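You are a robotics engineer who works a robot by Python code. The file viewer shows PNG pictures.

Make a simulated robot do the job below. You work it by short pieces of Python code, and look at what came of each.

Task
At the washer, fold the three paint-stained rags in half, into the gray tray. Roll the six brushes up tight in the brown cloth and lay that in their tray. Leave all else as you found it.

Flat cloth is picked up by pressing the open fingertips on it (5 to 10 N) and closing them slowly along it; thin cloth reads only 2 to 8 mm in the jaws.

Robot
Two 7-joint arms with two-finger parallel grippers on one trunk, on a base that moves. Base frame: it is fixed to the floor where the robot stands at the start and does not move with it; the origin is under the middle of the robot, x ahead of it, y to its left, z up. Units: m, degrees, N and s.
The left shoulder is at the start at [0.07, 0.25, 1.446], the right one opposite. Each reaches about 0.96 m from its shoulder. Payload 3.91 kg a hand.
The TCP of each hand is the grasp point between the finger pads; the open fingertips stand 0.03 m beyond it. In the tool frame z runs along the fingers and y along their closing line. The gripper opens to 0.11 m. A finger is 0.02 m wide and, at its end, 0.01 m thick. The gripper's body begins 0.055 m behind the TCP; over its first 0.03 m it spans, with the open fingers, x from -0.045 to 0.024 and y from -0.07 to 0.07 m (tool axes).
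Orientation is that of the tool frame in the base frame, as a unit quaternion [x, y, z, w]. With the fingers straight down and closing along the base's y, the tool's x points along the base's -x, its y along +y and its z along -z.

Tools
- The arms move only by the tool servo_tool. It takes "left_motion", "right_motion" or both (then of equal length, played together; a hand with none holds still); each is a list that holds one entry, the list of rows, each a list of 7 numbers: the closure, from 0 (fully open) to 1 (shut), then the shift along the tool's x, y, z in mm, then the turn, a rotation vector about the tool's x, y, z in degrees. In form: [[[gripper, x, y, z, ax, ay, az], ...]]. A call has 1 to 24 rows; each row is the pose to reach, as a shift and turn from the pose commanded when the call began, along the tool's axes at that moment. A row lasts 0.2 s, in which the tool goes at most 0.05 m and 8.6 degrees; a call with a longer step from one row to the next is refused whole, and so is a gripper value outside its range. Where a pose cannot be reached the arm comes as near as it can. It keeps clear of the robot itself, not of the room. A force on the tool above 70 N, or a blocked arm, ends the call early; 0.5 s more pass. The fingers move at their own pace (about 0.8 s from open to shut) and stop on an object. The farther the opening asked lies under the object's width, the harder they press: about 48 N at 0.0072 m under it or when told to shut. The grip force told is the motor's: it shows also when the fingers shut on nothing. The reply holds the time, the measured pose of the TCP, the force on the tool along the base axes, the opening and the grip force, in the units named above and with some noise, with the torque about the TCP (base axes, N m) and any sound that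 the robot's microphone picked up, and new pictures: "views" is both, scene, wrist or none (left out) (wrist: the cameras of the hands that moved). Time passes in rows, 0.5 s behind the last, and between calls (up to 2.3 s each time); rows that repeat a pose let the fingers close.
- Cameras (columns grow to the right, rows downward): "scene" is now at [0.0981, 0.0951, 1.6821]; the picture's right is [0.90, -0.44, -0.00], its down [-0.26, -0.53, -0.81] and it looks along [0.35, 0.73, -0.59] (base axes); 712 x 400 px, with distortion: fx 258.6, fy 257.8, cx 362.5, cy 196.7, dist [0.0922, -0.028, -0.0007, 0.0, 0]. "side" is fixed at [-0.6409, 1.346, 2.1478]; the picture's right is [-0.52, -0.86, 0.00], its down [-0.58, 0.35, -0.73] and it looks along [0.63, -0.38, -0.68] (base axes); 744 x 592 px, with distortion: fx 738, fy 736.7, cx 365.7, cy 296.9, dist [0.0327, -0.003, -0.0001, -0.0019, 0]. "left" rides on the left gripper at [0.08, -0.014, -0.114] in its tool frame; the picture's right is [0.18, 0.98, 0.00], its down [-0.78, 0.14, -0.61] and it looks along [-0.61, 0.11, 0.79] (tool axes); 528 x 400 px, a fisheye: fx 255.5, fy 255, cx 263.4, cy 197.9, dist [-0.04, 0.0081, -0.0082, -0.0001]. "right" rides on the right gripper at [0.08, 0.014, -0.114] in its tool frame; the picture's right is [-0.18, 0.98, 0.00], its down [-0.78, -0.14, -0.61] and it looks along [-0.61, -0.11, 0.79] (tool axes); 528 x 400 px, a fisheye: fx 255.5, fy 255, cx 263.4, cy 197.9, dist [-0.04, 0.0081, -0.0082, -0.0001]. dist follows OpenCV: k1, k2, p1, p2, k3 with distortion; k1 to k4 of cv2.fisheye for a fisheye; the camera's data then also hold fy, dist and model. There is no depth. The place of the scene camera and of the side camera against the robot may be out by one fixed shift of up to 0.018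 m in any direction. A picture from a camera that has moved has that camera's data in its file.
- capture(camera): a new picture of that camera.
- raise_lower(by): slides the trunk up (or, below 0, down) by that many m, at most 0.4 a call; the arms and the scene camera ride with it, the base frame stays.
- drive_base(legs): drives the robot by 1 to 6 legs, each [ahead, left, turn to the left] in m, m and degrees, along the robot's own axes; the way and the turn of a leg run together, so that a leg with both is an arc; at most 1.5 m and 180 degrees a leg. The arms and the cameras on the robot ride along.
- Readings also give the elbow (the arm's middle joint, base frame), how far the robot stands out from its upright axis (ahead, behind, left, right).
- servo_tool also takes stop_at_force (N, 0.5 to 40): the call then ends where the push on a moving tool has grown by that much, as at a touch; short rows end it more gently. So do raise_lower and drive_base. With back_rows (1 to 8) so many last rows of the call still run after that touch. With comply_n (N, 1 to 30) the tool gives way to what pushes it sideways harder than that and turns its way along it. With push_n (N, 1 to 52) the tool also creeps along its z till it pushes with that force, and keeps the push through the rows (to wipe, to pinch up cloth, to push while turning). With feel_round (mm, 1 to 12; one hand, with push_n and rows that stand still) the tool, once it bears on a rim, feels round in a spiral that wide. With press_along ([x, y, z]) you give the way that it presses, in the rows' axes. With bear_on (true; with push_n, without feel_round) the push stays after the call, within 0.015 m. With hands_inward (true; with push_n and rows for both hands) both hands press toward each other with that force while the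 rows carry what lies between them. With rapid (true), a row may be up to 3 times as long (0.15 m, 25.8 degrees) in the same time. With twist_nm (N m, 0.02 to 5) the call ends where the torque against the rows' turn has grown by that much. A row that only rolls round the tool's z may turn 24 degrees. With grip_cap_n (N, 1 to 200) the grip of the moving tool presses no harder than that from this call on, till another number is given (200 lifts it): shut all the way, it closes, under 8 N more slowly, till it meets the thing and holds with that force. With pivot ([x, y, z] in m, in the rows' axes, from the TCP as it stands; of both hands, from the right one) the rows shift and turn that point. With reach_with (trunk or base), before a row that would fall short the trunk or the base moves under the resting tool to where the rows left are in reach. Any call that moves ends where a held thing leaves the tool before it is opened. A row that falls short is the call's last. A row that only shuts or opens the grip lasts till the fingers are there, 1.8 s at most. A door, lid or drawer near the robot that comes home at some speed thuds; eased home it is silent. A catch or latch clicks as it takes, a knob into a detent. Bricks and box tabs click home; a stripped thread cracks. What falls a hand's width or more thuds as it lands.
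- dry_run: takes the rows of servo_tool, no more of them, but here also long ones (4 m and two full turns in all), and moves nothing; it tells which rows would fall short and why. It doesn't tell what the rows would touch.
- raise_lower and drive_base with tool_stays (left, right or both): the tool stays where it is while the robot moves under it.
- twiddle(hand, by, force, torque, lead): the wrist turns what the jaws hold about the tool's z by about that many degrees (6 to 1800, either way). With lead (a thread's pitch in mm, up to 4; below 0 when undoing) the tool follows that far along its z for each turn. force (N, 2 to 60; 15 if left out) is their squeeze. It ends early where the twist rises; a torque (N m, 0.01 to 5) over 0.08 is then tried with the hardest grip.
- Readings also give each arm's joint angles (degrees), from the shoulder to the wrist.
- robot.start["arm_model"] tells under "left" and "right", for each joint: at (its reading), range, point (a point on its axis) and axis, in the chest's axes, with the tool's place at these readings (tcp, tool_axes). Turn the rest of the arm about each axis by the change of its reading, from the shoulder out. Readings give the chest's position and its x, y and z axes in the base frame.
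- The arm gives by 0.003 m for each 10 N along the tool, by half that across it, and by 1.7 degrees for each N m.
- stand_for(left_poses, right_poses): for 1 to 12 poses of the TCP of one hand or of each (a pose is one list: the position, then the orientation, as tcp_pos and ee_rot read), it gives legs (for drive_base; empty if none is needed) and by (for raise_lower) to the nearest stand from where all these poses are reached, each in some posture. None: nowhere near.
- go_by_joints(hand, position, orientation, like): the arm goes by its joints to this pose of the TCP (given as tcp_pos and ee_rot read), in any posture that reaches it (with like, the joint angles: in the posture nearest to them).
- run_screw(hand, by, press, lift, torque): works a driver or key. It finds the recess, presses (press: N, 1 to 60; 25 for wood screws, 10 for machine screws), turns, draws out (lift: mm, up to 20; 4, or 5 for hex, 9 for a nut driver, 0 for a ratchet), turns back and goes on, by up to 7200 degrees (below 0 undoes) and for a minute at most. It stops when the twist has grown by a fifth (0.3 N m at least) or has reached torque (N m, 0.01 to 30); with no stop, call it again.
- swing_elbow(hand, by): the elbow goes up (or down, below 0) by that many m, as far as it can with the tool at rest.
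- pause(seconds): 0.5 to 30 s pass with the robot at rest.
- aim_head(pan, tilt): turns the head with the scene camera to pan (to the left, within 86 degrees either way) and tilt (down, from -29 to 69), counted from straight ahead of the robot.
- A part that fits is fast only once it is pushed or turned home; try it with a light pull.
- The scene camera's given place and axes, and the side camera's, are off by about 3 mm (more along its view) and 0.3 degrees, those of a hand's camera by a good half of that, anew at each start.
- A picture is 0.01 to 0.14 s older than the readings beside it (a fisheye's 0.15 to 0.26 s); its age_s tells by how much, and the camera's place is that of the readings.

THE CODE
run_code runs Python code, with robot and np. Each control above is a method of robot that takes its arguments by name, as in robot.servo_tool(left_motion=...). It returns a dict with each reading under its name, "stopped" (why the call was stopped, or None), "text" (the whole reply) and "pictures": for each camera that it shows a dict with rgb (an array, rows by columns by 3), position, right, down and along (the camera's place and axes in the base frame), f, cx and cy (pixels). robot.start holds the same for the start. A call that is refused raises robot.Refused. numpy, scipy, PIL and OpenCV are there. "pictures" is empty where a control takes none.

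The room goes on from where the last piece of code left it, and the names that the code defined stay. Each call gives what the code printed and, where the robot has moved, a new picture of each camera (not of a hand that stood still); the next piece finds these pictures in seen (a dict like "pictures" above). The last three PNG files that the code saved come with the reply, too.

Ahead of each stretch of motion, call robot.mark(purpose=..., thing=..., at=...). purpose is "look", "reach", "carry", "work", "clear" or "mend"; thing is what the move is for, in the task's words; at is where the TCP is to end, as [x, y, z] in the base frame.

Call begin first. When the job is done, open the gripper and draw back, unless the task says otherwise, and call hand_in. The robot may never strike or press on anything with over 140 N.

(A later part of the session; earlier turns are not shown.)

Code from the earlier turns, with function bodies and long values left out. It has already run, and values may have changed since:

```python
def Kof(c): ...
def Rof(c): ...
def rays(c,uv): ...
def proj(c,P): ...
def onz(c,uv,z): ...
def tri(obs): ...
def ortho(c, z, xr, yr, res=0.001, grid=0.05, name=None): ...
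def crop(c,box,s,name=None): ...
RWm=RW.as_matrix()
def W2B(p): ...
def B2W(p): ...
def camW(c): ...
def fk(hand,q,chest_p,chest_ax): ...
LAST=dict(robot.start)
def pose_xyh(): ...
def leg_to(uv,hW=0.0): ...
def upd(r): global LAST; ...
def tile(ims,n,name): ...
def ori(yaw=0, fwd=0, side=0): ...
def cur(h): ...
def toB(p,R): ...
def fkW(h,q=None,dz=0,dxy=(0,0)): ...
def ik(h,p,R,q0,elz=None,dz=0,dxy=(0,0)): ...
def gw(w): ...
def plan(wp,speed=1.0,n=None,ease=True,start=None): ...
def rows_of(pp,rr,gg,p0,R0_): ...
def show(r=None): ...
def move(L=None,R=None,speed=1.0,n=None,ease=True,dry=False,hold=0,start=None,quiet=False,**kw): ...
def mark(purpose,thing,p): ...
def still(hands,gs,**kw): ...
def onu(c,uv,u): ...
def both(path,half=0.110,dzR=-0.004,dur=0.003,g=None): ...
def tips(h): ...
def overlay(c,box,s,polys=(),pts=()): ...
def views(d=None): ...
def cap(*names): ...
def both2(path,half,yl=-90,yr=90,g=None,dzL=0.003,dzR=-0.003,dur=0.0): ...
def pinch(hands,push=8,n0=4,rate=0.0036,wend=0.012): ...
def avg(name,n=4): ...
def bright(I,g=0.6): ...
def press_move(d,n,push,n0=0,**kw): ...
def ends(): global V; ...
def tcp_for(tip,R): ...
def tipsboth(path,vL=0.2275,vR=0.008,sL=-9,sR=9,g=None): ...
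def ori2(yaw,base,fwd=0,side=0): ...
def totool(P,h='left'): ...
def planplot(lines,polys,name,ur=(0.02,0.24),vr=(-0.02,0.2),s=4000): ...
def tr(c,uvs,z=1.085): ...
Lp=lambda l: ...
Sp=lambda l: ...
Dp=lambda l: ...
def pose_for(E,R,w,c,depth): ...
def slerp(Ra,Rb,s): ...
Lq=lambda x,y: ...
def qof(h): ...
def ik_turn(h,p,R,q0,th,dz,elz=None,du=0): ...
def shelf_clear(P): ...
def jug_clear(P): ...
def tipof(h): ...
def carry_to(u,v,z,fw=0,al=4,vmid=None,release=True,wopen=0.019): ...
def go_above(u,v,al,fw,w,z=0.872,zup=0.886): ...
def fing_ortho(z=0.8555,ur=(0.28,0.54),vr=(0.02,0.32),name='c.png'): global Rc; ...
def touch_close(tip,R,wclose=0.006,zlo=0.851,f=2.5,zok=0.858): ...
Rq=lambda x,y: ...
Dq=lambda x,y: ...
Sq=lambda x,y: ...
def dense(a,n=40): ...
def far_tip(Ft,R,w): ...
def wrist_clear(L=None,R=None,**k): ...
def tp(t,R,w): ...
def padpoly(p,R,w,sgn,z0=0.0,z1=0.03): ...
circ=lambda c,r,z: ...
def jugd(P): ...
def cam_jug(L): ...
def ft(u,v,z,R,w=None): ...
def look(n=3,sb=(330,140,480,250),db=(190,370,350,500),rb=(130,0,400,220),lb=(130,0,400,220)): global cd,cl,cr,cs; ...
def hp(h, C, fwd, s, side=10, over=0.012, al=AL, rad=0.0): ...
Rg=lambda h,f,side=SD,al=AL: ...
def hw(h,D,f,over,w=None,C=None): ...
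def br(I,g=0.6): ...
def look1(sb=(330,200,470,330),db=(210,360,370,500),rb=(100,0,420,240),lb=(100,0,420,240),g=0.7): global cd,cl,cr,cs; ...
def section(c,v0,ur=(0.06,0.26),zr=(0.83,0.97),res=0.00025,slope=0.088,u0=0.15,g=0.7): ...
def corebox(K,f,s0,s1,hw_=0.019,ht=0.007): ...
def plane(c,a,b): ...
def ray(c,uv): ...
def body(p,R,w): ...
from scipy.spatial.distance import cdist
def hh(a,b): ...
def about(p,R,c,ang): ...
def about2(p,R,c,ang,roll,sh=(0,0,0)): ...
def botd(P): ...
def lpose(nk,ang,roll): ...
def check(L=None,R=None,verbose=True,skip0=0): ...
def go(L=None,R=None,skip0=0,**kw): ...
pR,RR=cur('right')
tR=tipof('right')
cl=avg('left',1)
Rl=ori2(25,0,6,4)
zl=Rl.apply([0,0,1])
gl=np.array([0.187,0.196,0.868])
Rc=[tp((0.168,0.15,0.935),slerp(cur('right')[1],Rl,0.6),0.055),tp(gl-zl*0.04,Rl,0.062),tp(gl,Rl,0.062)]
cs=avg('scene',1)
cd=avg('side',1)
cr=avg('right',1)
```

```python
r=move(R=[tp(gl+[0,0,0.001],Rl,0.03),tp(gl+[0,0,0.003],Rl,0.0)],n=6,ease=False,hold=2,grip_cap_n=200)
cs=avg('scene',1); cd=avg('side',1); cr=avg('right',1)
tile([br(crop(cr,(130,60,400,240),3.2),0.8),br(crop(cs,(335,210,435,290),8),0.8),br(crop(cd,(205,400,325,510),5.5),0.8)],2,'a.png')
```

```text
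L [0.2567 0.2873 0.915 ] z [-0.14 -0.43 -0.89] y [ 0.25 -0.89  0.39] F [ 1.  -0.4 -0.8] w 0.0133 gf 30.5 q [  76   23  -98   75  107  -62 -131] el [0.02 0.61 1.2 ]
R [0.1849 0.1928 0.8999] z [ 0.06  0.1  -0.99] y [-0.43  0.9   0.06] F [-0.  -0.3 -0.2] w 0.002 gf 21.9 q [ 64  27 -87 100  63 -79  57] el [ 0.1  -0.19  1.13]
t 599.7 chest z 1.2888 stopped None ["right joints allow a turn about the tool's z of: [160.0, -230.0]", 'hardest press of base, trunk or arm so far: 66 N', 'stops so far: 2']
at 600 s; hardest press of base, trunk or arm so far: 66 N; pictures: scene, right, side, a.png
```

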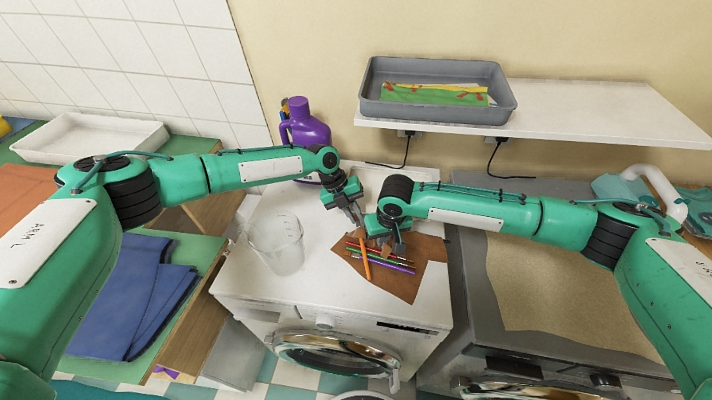

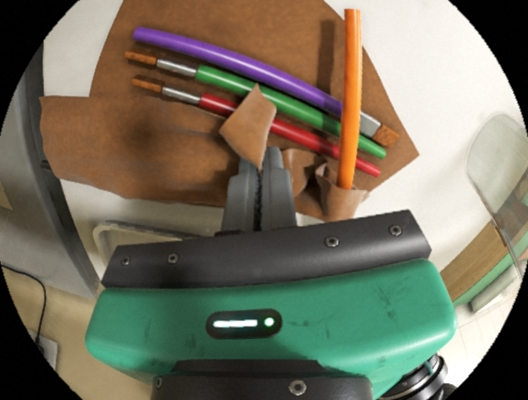

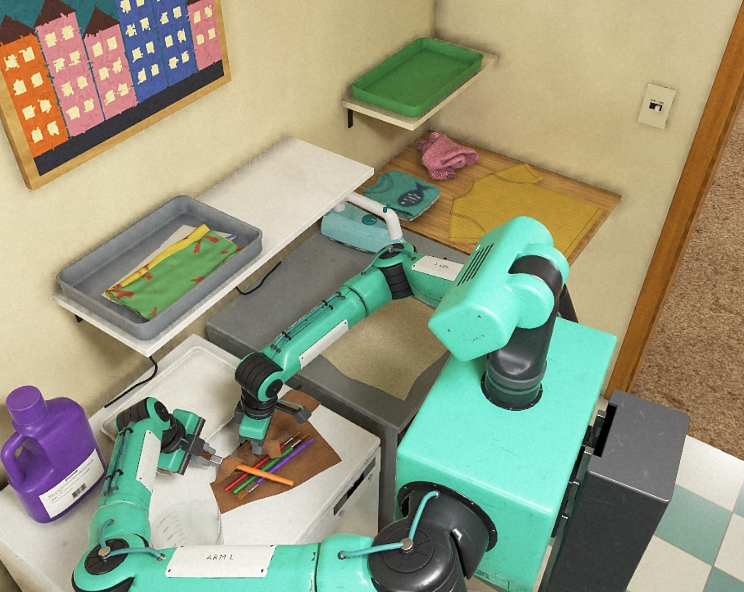

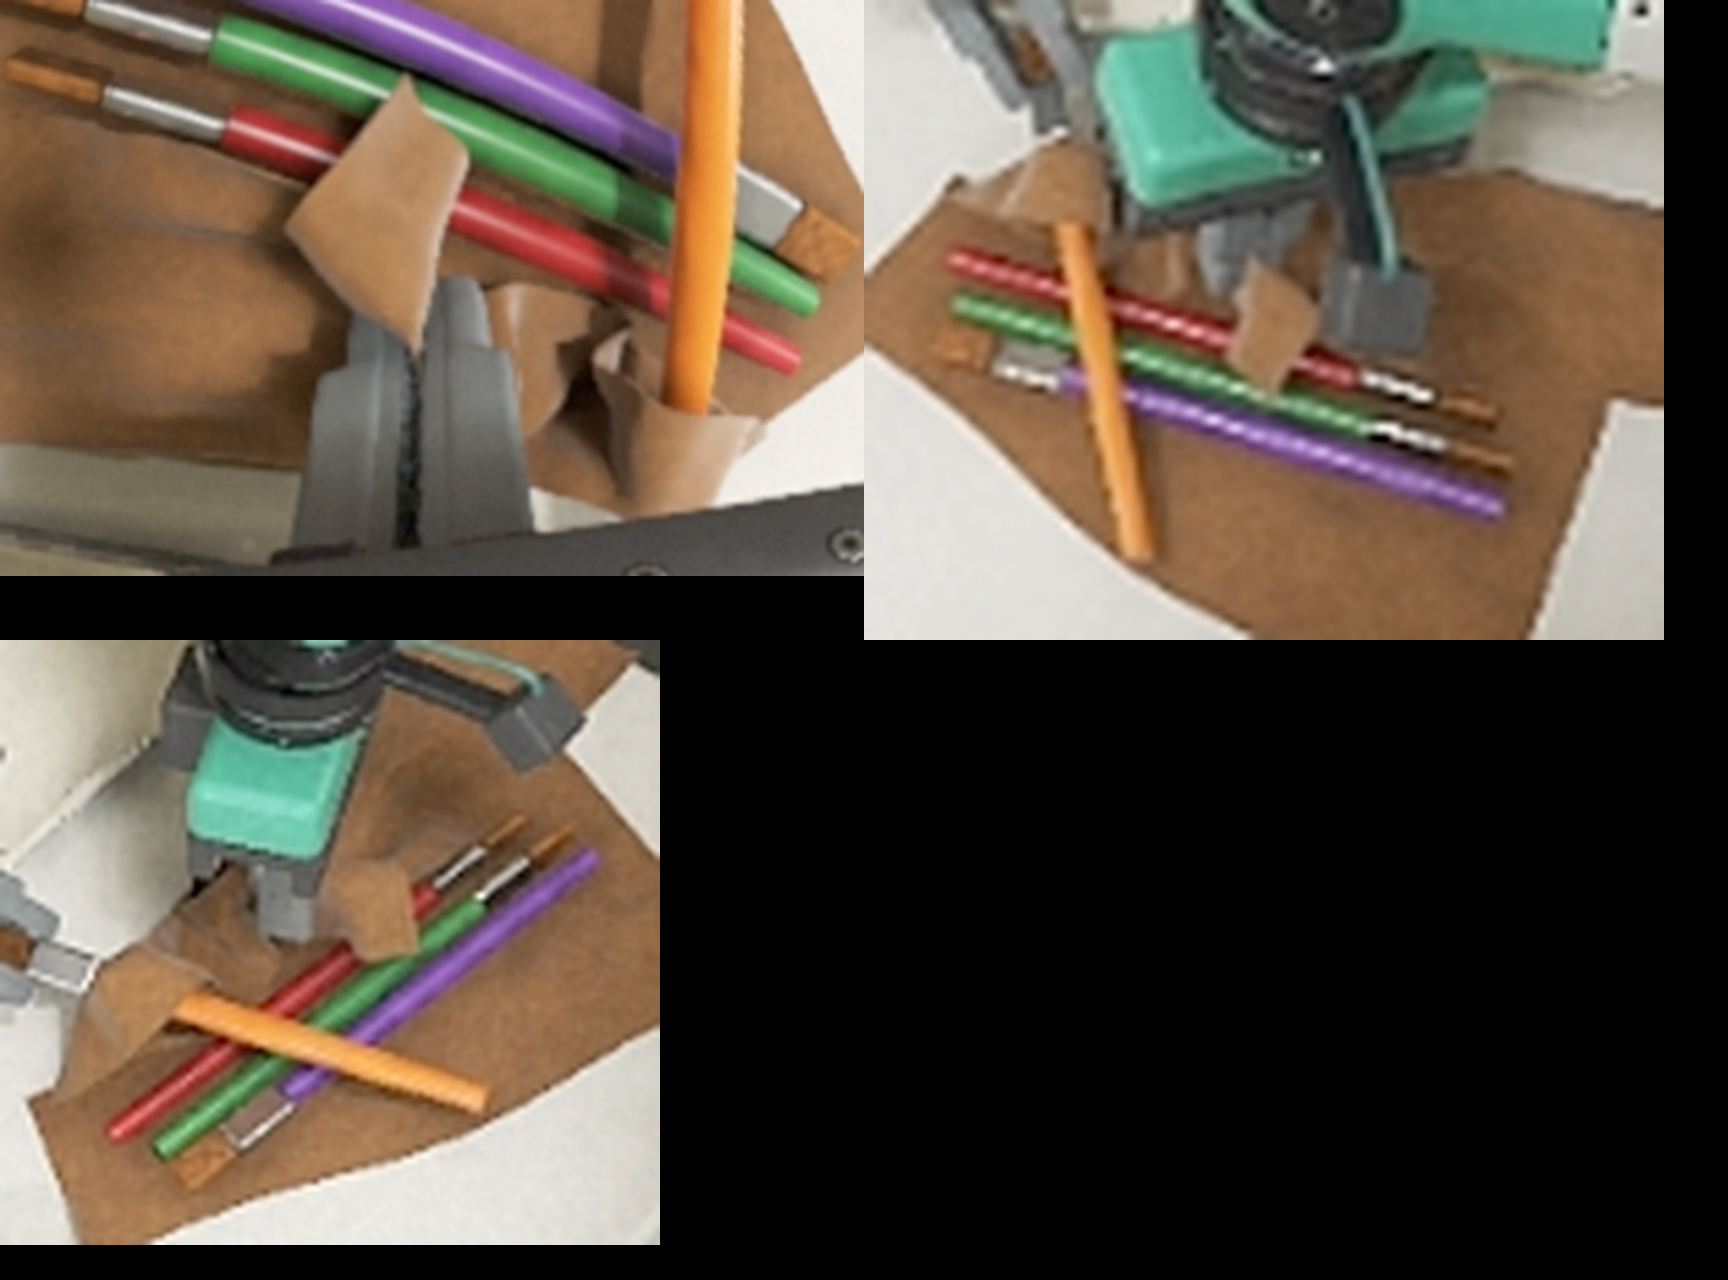

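```python
Rl2=ori2(10,0,14,6)
Rc=[tp((0.198,0.186,0.888),slerp(Rl,Rl2,0.5),None),tp((0.212,0.176,0.896),Rl2,None)]
Lc=[lpose((0.212,0.282,0.898),-4,-14),lpose((0.208,0.292,0.899),-10,-8)]
mark('mend','orange brush',Lc[-1][0])
r=go(L=Lc,R=Rc,n=8,stop_at_force=8)
if not r['stopped']:
    Rc=[tp((0.214,0.152,0.896),Rl2,None)]; Lc=[lpose((0.206,0.322,0.899),-10,-8)]
    r=go(L=Lc,R=Rc,n=16,ease=False,stop_at_force=19)
print(tipof('right'),tipof('left'))
cs=avg('scene',1); cd=avg('side',1); cr=avg('right',1)
tile([br(crop(cr,(130,40,450,260),2.7),0.8),br(crop(cs,(315,200,455,310),6),0.8),br(crop(cd,(185,390,335,530),4.6),0.8)],2,'a.png')
```

```text
{'left': {'shelf': 0.072, 'jug': 0.068, 'bottle': 0.02, 'armjug': 0.121}, 'right': {'shelf': 0.171, 'jug': 0.124, 'bottle': 0.244, 'armjug': 0.236}} hands 0.033 OK
L [0.2494 0.2978 0.9212] z [-0.23 -0.19 -0.95] y [ 0.05 -0.98  0.18] F [ 0.5 -0.9 -0.8] w 0.0133 gf 30.4 q [  80   18 -102   72  103  -74 -136] el [0.04 0.58 1.22]
R [0.2058 0.1718 0.9253] z [ 0.22  0.15 -0.96] y [-0.2   0.97  0.1 ] F [-0.2  0.1  0. ] w 0.002 gf 22.1 q [ 64  32 -85 106  54 -77  72] el [ 0.09 -0.22  1.14]
t 602.0 chest z 1.29 stopped None ["left joints allow a turn about the tool's z of: [30.0, -320.0]", "right joints allow a turn about the tool's z of: [150.0, -270.0]", 'hardest press of base, trunk or arm so far: 66 N', 'stops so far: 2']
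{'left': {'shelf': 0.077, 'jug': 0.061, 'bottle': 0.013, 'armjug': 0.143}, 'right': {'shelf': 0.17, 'jug': 0.158, 'bottle': 0.251, 'armjug': 0.269}} hands 0.043 NOT OK
Traceback (most recent call last):
  File "code196", line 8, in <module>
    r=go(L=Lc,R=Rc,n=16,ease=False,stop_at_force=19)
  File "code192", line 22, in go
    if not check(L,R,skip0=skip0): raise RuntimeError('clearance')
                                   ^^^^^^^^^^^^^^^^^^^^^^^^^^^^^^^
RuntimeError: clearance
at 602 s; hardest press of base, trunk or arm so far: 66 N; pictures: scene, right, left, side
```

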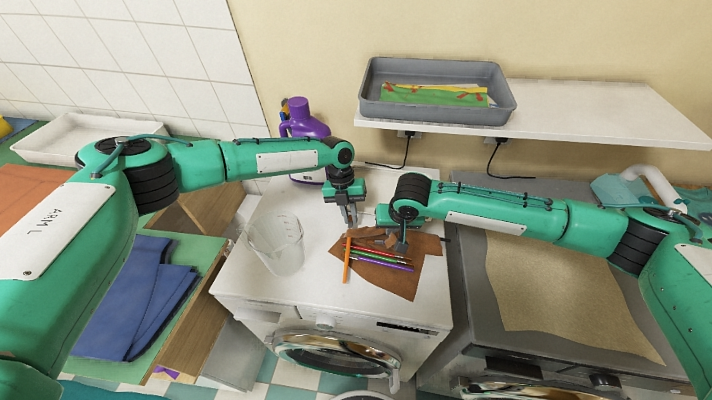

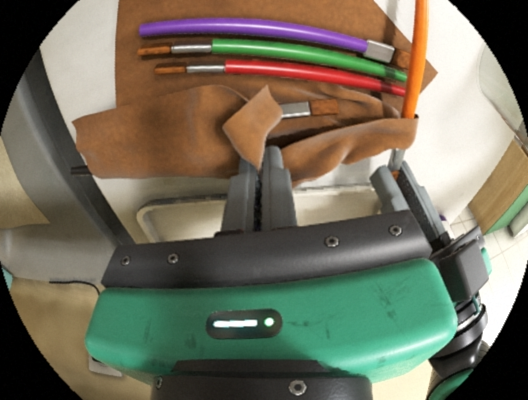

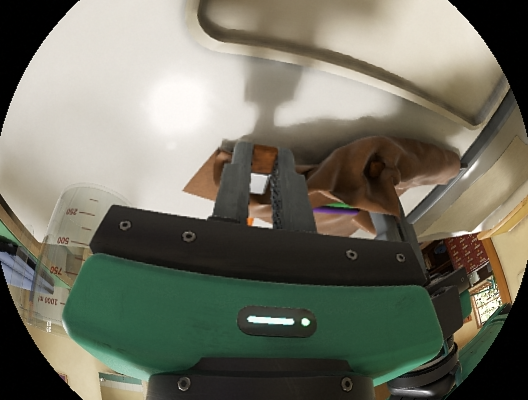

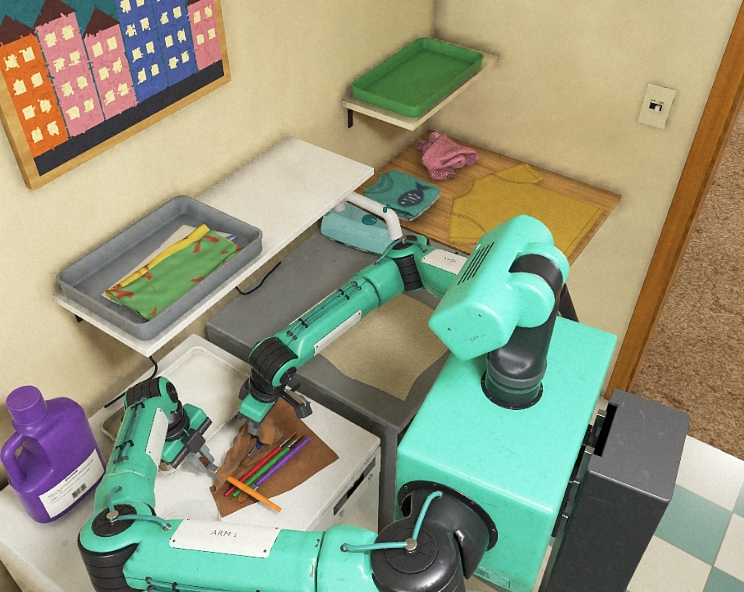

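```python
import inspect
look1((310,200,480,330),(190,370,350,520),(0,0,528,400),(0,0,528,400))
print(cur('left'), cur('right'))
```

```text
<lambda> (h, f, side=9, al=5.0)
(array([0.2494, 0.2978, 0.9212]), Rotation.from_matrix(array([[ 0.9707,  0.0522, -0.2346],
                            [ 0.0075, -0.9822, -0.1875],
                            [-0.2402,  0.1802, -0.9538]]))) (array([0.2058, 0.1718, 0.9253]), Rotation.from_matrix(array([[-0.9545, -0.2008,  0.2207],
                            [-0.1707,  0.9741,  0.1481],
                            [-0.2447,  0.1037, -0.964 ]])))
at 602 s; hardest press of base, trunk or arm so far: 66 N; pictures: a.png
```

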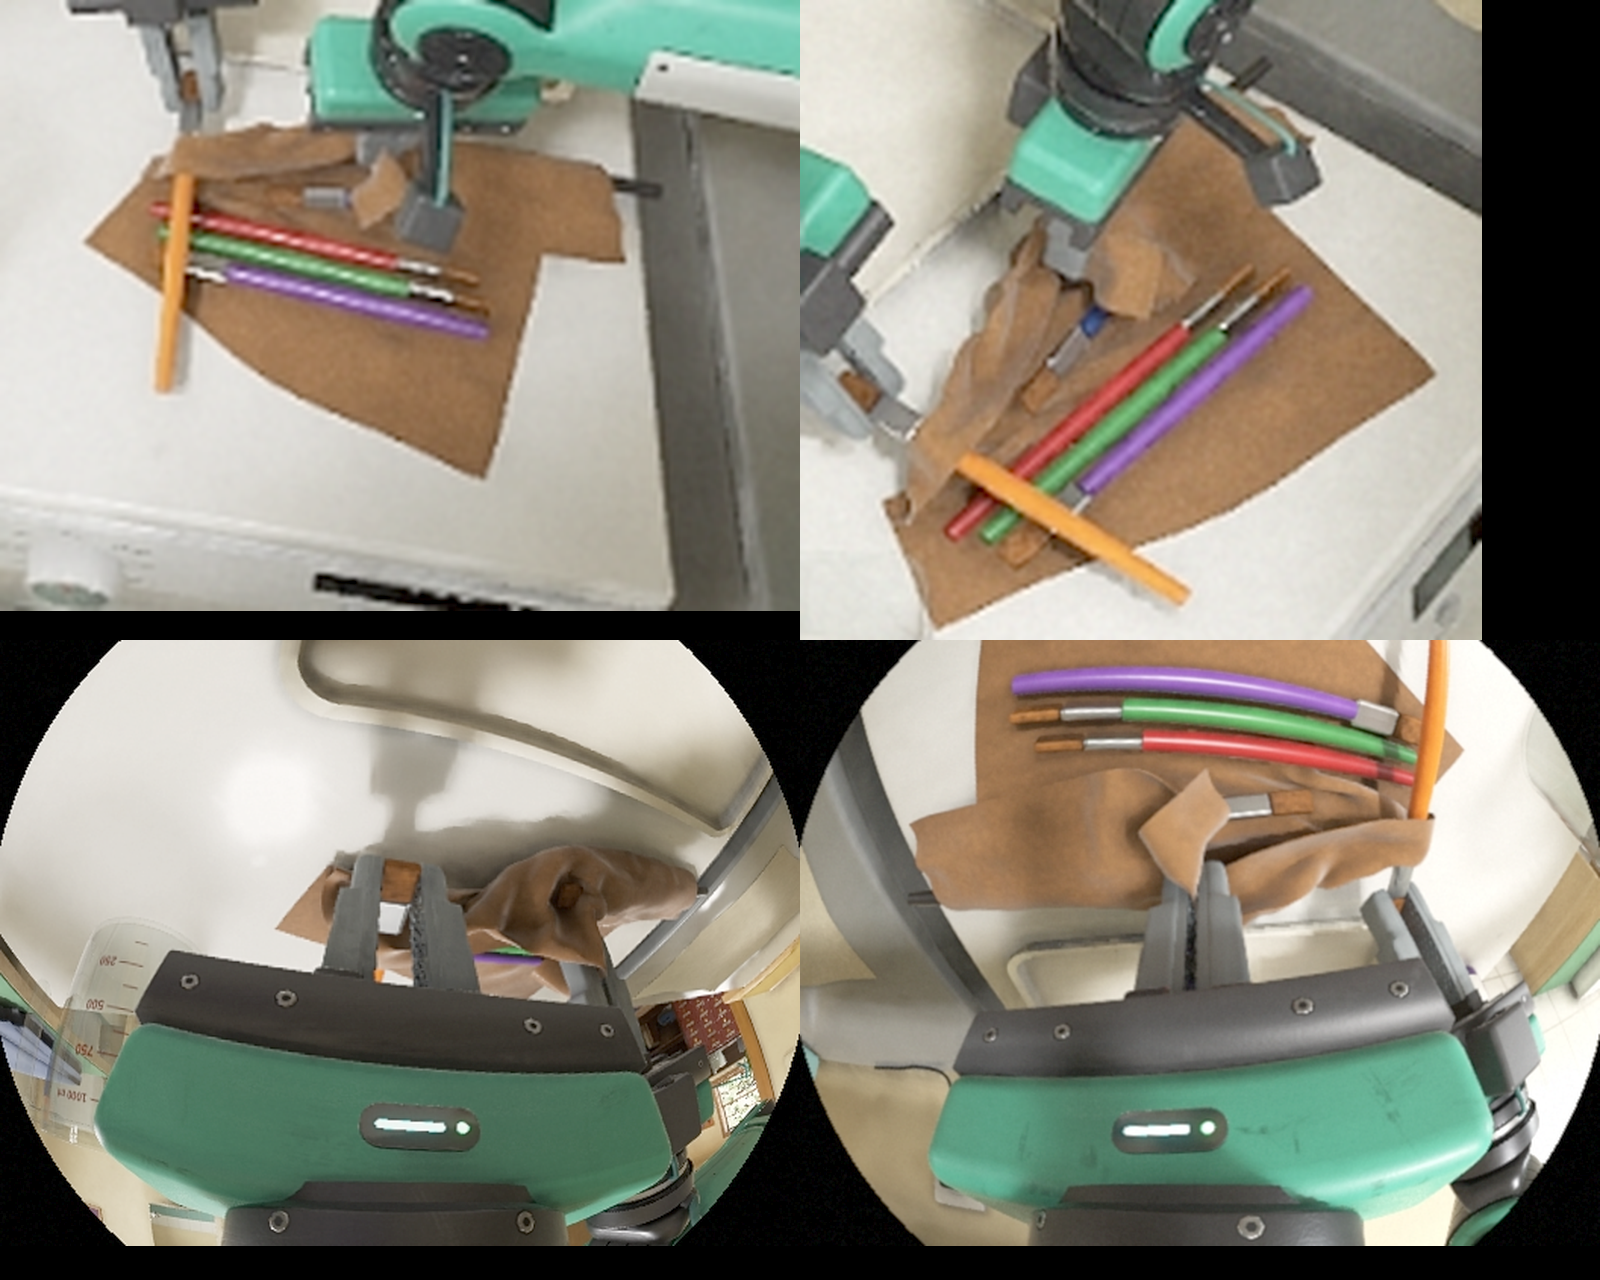

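```python
import dis
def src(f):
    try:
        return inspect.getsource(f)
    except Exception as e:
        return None
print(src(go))
print(LAST.keys() if hasattr(LAST,'keys') else type(LAST))
print(LAST['text'][:2500] if 'text' in LAST else '')
a=crop(cr,(240,60,440,220),5) if 'crop' in globals() else None
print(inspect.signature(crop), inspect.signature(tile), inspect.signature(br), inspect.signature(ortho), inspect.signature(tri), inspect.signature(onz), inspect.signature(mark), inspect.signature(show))
```

```text
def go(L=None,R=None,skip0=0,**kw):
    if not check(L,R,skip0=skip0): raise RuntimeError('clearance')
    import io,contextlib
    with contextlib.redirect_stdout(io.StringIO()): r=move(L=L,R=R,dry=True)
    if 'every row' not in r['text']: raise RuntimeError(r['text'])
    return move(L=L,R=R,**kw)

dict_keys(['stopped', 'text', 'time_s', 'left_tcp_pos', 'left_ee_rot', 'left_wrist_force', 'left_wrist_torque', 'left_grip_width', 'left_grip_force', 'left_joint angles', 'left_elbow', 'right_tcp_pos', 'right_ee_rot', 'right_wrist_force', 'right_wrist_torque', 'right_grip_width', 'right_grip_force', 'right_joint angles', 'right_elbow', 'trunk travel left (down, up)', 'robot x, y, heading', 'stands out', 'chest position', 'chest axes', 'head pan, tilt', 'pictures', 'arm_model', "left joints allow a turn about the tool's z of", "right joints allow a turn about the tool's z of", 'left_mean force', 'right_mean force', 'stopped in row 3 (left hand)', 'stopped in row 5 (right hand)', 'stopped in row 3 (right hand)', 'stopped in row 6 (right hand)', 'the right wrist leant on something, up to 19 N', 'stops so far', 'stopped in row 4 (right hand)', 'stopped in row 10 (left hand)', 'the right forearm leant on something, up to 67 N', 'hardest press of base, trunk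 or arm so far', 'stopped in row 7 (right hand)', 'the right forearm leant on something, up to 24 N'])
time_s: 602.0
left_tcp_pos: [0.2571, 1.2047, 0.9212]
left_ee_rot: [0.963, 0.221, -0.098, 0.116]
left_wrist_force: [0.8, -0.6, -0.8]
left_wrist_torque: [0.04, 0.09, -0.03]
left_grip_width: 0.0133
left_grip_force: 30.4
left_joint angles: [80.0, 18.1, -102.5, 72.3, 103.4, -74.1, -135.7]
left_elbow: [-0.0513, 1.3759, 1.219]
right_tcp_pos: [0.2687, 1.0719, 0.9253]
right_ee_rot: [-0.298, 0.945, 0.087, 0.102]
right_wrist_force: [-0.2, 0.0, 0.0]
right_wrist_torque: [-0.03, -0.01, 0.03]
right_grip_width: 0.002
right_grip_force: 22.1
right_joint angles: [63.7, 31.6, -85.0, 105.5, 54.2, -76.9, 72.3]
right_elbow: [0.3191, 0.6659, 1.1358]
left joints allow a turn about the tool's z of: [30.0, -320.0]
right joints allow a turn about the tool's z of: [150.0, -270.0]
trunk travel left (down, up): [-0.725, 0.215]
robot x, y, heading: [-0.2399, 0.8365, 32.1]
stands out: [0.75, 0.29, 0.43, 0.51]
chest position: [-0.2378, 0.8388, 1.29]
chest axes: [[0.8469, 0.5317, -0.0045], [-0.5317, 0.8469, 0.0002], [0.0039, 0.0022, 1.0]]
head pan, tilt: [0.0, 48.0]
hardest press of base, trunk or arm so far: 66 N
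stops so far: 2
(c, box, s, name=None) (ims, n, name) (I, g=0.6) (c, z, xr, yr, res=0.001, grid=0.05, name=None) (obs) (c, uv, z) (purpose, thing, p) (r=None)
at 602 s; hardest press of base, trunk or arm so far: 66 N; pictures: none, as the robot has not moved
```

```python
A=br(crop(cr,(200,60,450,210),4),0.7); B=br(crop(cl,(170,110,480,260),3.2),0.7)
C=br(crop(cd,(200,405,300,515),7),0.7); D=br(crop(cs,(320,215,430,290),8),0.7)
tile([A,B,C,D],2,'a.png')
```

```text
at 602 s; hardest press of base, trunk or arm so far: 66 N; pictures: a.png
```

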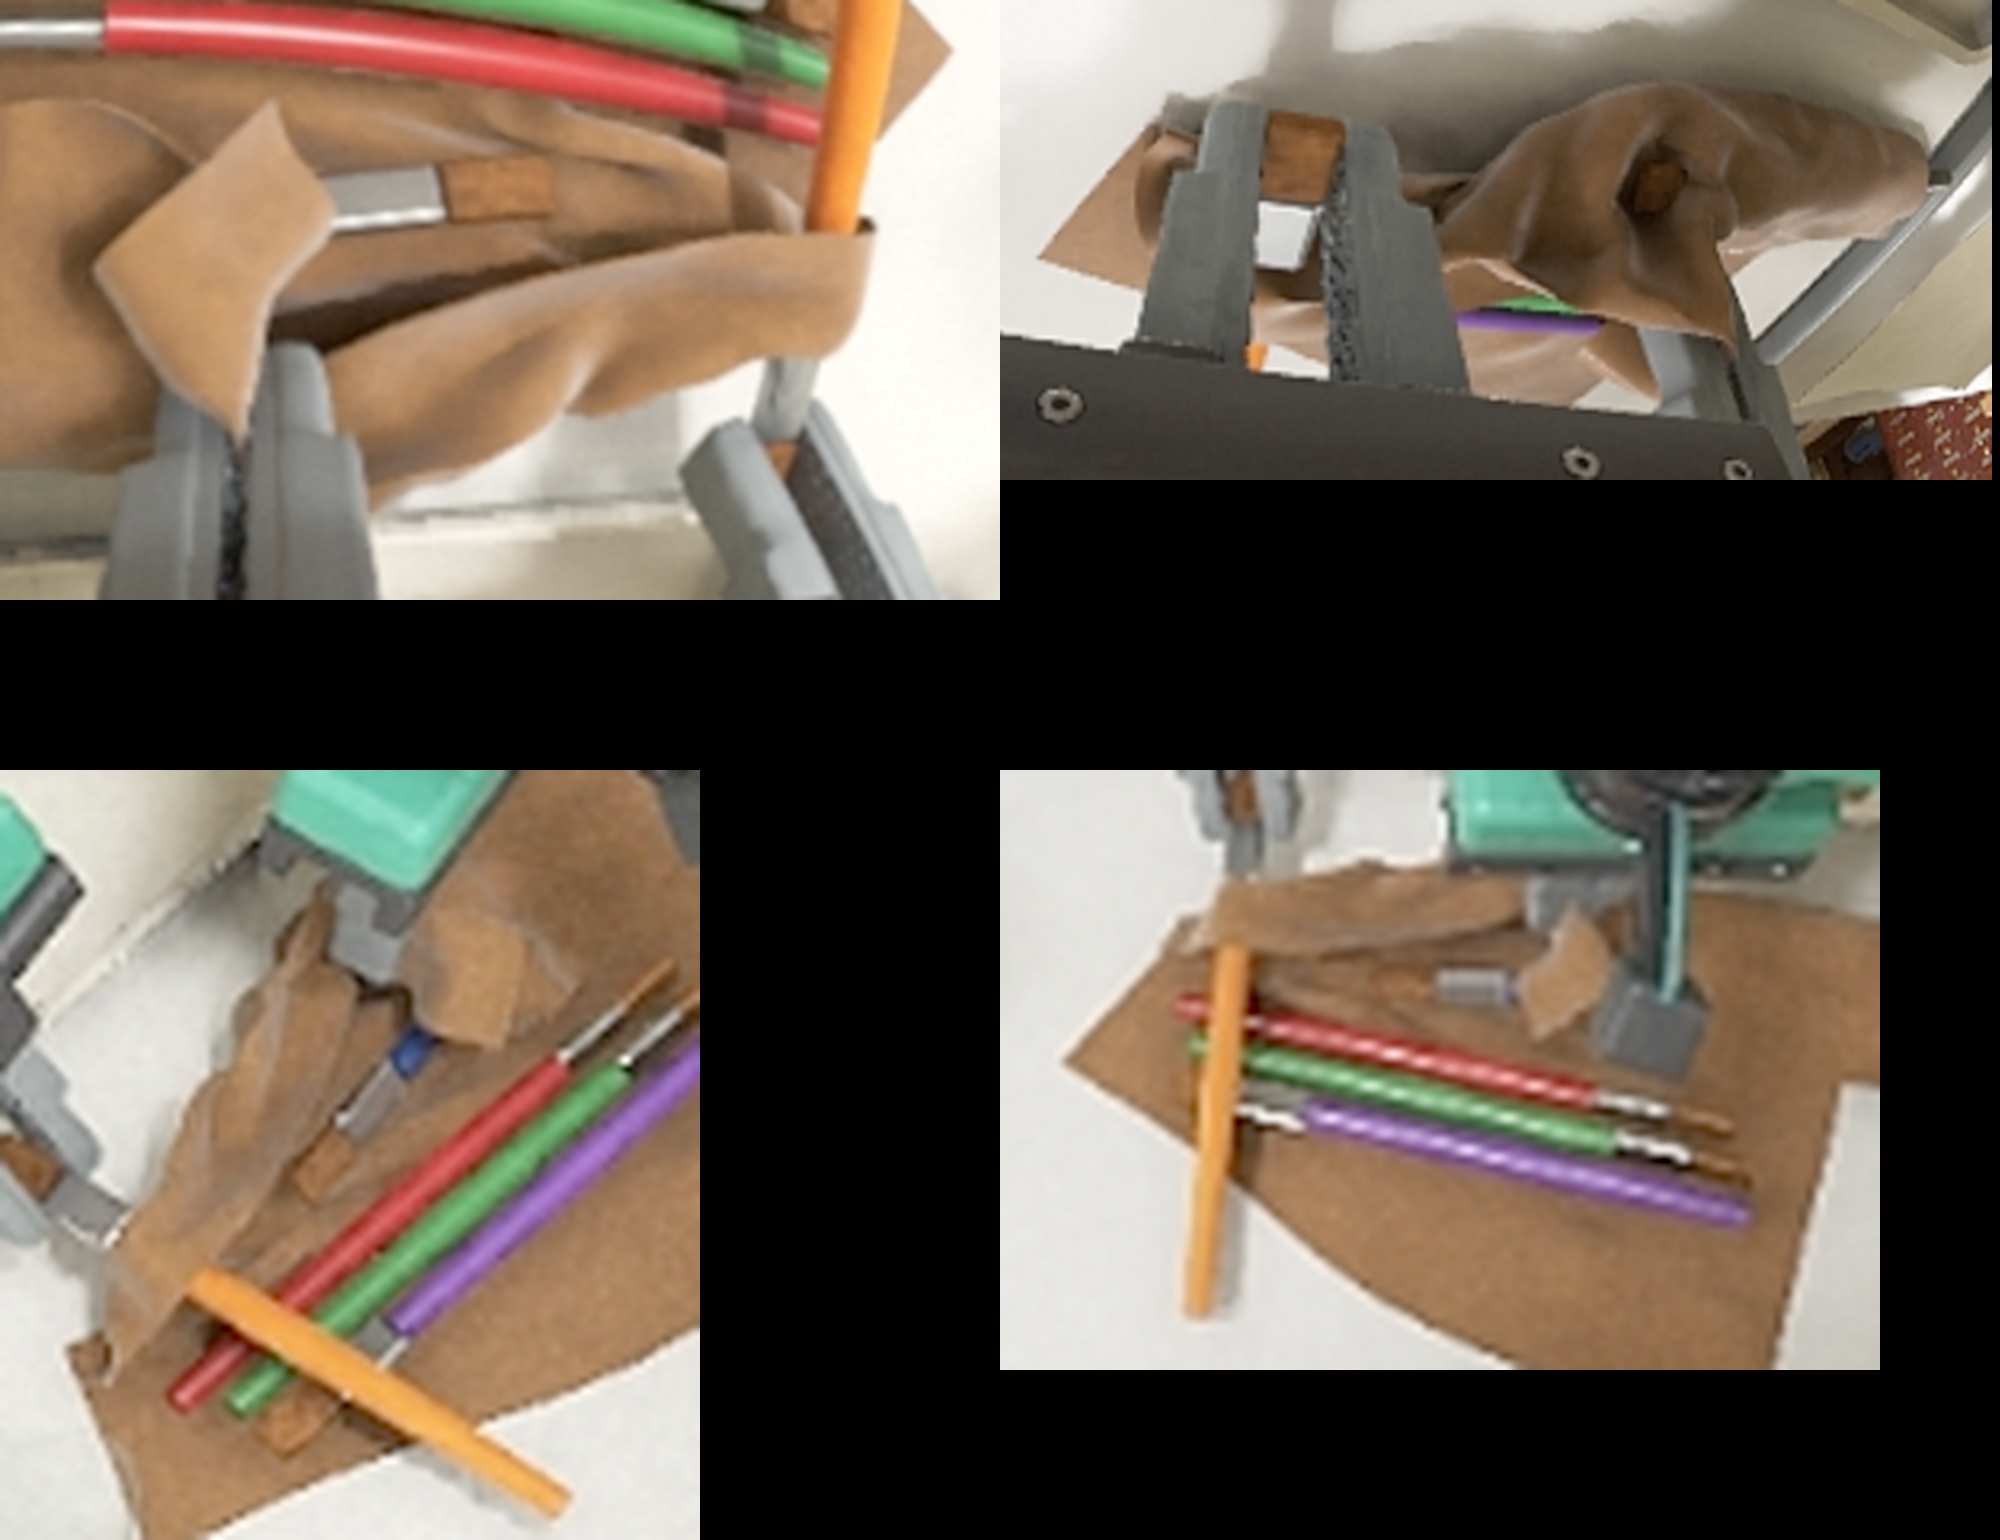

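```python
for nk in [(0.198,0.322,0.899),(0.19,0.322,0.899),(0.19,0.332,0.899),(0.2,0.325,0.905)]:
  for roll in (-8,0,8):
    L=[lpose(nk,-10,roll)]; R=[ft(0.205,0.150,0.896,Rl2)]
    print(nk,roll,end=' '); check(L,R)
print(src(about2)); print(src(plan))
```

```text
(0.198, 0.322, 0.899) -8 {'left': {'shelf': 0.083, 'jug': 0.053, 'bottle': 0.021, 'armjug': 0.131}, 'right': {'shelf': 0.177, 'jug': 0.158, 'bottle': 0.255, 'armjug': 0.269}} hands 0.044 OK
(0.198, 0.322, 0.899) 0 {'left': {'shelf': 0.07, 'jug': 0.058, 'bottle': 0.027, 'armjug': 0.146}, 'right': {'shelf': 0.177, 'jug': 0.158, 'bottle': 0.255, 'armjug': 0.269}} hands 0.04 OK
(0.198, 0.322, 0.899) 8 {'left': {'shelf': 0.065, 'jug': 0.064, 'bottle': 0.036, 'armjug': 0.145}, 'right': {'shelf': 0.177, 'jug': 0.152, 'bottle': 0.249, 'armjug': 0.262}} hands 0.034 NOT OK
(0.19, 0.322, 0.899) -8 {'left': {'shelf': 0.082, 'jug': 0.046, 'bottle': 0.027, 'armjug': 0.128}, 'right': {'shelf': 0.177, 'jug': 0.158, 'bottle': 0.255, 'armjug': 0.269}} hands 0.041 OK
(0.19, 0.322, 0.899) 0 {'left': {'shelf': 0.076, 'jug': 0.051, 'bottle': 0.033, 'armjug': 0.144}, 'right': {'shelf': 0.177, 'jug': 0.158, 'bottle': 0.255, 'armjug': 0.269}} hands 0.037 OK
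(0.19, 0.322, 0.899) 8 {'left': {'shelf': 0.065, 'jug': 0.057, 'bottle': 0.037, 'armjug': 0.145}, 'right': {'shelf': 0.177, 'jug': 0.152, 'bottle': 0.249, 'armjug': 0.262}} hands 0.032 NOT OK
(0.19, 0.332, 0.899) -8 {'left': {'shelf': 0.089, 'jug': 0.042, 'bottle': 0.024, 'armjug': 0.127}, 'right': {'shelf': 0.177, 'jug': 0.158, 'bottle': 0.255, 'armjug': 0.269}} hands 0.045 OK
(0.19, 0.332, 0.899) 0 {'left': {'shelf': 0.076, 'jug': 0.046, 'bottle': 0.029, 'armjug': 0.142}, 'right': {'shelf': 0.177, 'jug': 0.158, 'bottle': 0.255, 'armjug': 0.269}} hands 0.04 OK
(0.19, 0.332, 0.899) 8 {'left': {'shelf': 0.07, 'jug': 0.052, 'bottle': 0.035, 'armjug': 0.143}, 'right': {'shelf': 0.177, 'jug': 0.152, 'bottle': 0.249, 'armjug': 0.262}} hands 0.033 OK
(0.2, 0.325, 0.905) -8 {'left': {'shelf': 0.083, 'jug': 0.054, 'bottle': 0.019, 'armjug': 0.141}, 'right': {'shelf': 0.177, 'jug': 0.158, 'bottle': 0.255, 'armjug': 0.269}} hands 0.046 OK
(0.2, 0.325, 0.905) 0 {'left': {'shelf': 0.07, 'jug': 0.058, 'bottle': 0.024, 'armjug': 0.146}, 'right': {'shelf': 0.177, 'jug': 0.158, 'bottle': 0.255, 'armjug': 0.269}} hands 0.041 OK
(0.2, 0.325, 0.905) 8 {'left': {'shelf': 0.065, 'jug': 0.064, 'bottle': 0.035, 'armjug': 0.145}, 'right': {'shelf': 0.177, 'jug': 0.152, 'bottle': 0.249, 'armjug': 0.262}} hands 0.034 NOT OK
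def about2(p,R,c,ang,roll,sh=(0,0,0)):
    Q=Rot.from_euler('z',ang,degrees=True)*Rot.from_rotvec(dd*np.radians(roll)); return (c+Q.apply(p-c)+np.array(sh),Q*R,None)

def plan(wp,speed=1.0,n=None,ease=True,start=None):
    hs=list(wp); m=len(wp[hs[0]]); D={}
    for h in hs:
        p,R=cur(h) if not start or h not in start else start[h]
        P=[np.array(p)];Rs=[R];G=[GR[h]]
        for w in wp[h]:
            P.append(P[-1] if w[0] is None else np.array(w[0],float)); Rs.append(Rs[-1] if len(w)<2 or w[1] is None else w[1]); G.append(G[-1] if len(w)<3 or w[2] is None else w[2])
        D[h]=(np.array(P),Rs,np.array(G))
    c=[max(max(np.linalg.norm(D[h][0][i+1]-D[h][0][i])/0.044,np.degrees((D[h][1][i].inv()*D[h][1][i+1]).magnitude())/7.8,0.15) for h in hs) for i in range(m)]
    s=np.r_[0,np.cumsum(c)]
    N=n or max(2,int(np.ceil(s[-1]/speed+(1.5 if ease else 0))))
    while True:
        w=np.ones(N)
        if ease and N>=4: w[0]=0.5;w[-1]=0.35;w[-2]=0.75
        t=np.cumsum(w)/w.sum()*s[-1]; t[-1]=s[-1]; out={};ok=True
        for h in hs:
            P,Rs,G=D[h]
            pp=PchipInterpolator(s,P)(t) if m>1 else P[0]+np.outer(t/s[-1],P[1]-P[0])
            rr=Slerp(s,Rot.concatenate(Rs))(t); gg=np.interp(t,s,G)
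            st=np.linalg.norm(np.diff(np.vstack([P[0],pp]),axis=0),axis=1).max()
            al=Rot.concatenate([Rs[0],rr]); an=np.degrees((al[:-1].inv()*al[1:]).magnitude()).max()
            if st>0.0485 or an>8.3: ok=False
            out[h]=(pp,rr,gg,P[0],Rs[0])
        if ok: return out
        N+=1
at 602 s; hardest press of base, trunk or arm so far: 66 N; pictures: none, as the robot has not moved
```

```python
mark('mend','orange brush caught in the brown cloth',lpose((0.19,0.328,0.899),-10,-5)[0])
r=go(L=[lpose((0.19,0.328,0.899),-10,-5)],R=[ft(0.205,0.152,0.896,Rl2)],n=14,ease=False,stop_at_force=19)
look1((310,200,480,330),(190,370,350,520),(150,20,500,260),(150,80,500,300))
```

```text
{'left': {'shelf': 0.082, 'jug': 0.045, 'bottle': 0.027, 'armjug': 0.13}, 'right': {'shelf': 0.177, 'jug': 0.157, 'bottle': 0.254, 'armjug': 0.269}} hands 0.041 OK
L [0.234  0.3189 0.923 ] z [-0.23 -0.19 -0.96] y [ 0.1  -0.98  0.17] F [  1.8 -10.5   0.2] w 0.0133 gf 48.1 q [  81   22 -103   77  103  -73 -132] el [0.03 0.61 1.22]
R [0.196  0.1592 0.9254] z [ 0.21  0.18 -0.96] y [-0.22  0.97  0.13] F [-1.5  9.6 -1.3] w 0.002 gf 22.6 q [ 63  34 -84 108  55 -76  71] el [ 0.08 -0.24  1.14]
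t 605.8 chest z 1.2896 stopped stopped in row 14 (right hand): the force on the tool changed by as much as was asked; the commanded pose now lies on the row's line, as far along as the tool got ["left joints allow a turn about the tool's z of: [40.0, -320.0]", "right joints allow a turn about the tool's z of: [160.0, -270.0]", 'hardest press of base, trunk or arm so far: 66 N', 'stops so far: 2', "stopped in row 14 (right hand): the force on the tool changed by as much as was asked; the commanded pose now lies on the row's line, as far along as the tool got"]
at 607 s; hardest press of base, trunk or arm so far: 66 N; pictures: scene, right, left, side, a.png
```

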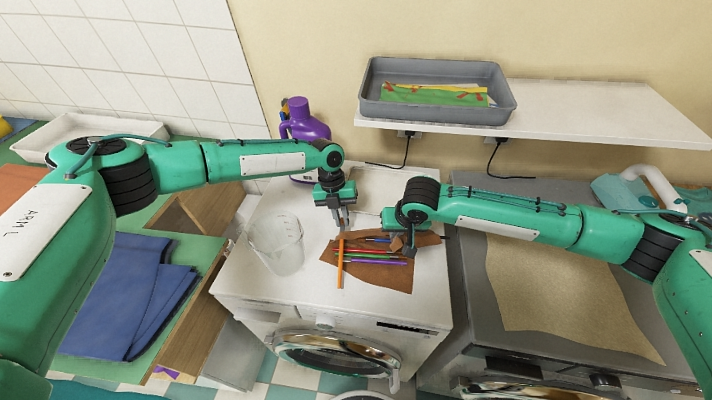

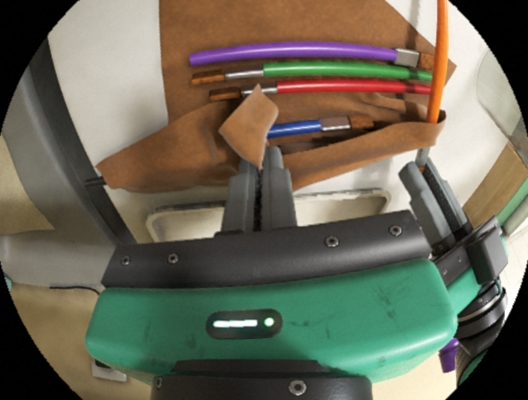

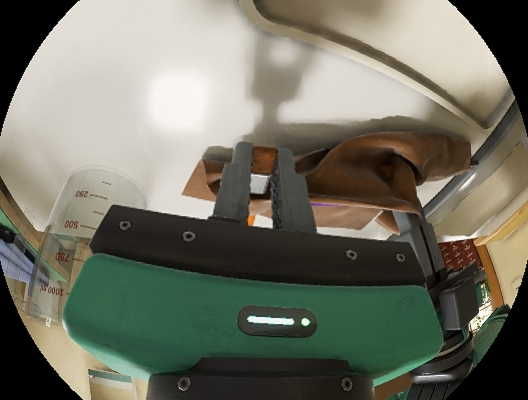

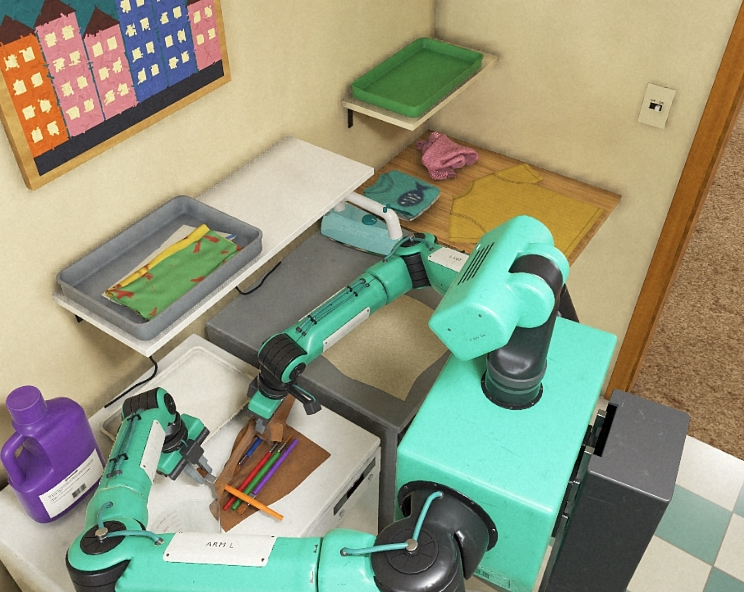

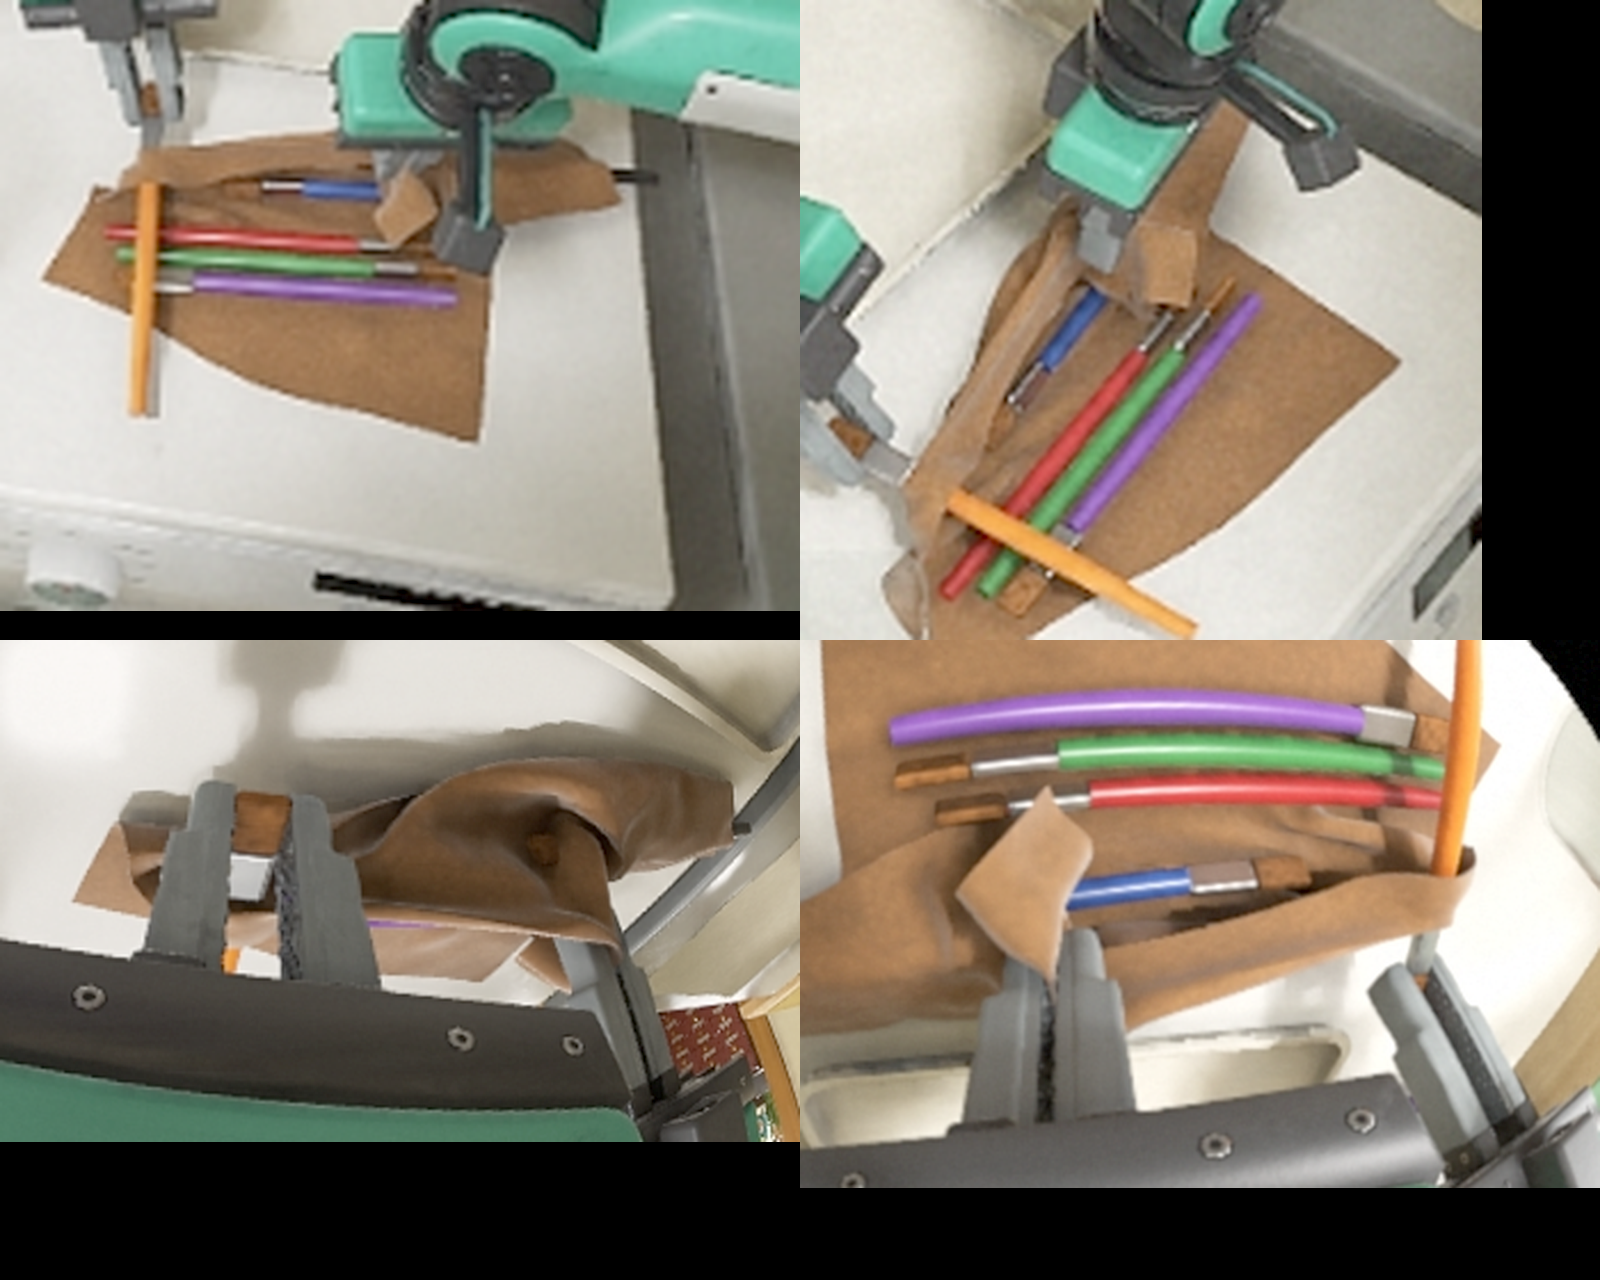

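```python
def FW(h): return (np.array(LAST[h+'_wrist_force'])@RWm)
def shift(h,d):
    p,R=cur(h); return [(p+np.array(d,float),R,None)]
print(tipof('right'))
mark('mend','orange brush caught in the brown cloth',cur('left')[0]+[0,0.012,0])
for k in range(3):
    st=0.006 if k==0 else 0.003
    r=go(L=shift('left',(0,st+0.0015,0)),R=shift('right',(0,-st-0.0015,0)),n=3,ease=False,hold=2,quiet=True)
    print(k,FW('left').round(1),FW('right').round(1),LAST['left_grip_width'],LAST['right_grip_width'],cur('left')[0].round(4),cur('right')[0].round(4),r['stopped'])
    f=np.linalg.norm(FW('right'))
    if f<8 or f>25 or r['stopped']: break
look1((310,200,480,330),(190,370,350,520),(150,20,500,260),(150,80,500,300))
```

```text
[0.2023 0.1645 0.8966]
{'left': {'shelf': 0.098, 'jug': 0.046, 'bottle': 0.029, 'armjug': 0.134}, 'right': {'shelf': 0.181, 'jug': 0.162, 'bottle': 0.264, 'armjug': 0.281}} hands 0.054 OK
0 [  2.7 -20.1   0.8] [-2.7 20.5 -1.8] 0.0133 0.0023 [0.2339 0.3235 0.9239] [0.1943 0.1567 0.926 ] None
{'left': {'shelf': 0.104, 'jug': 0.044, 'bottle': 0.03, 'armjug': 0.132}, 'right': {'shelf': 0.181, 'jug': 0.163, 'bottle': 0.266, 'armjug': 0.278}} hands 0.06 OK
1 [  4.8 -20.2   2. ] [-4.4 31.9 -3.3] 0.0133 0.002 [0.2344 0.3288 0.9248] [0.1932 0.157  0.9255] None
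at 610 s; hardest press of base, trunk or arm so far: 66 N; pictures: scene, right, left, side, a.png
```

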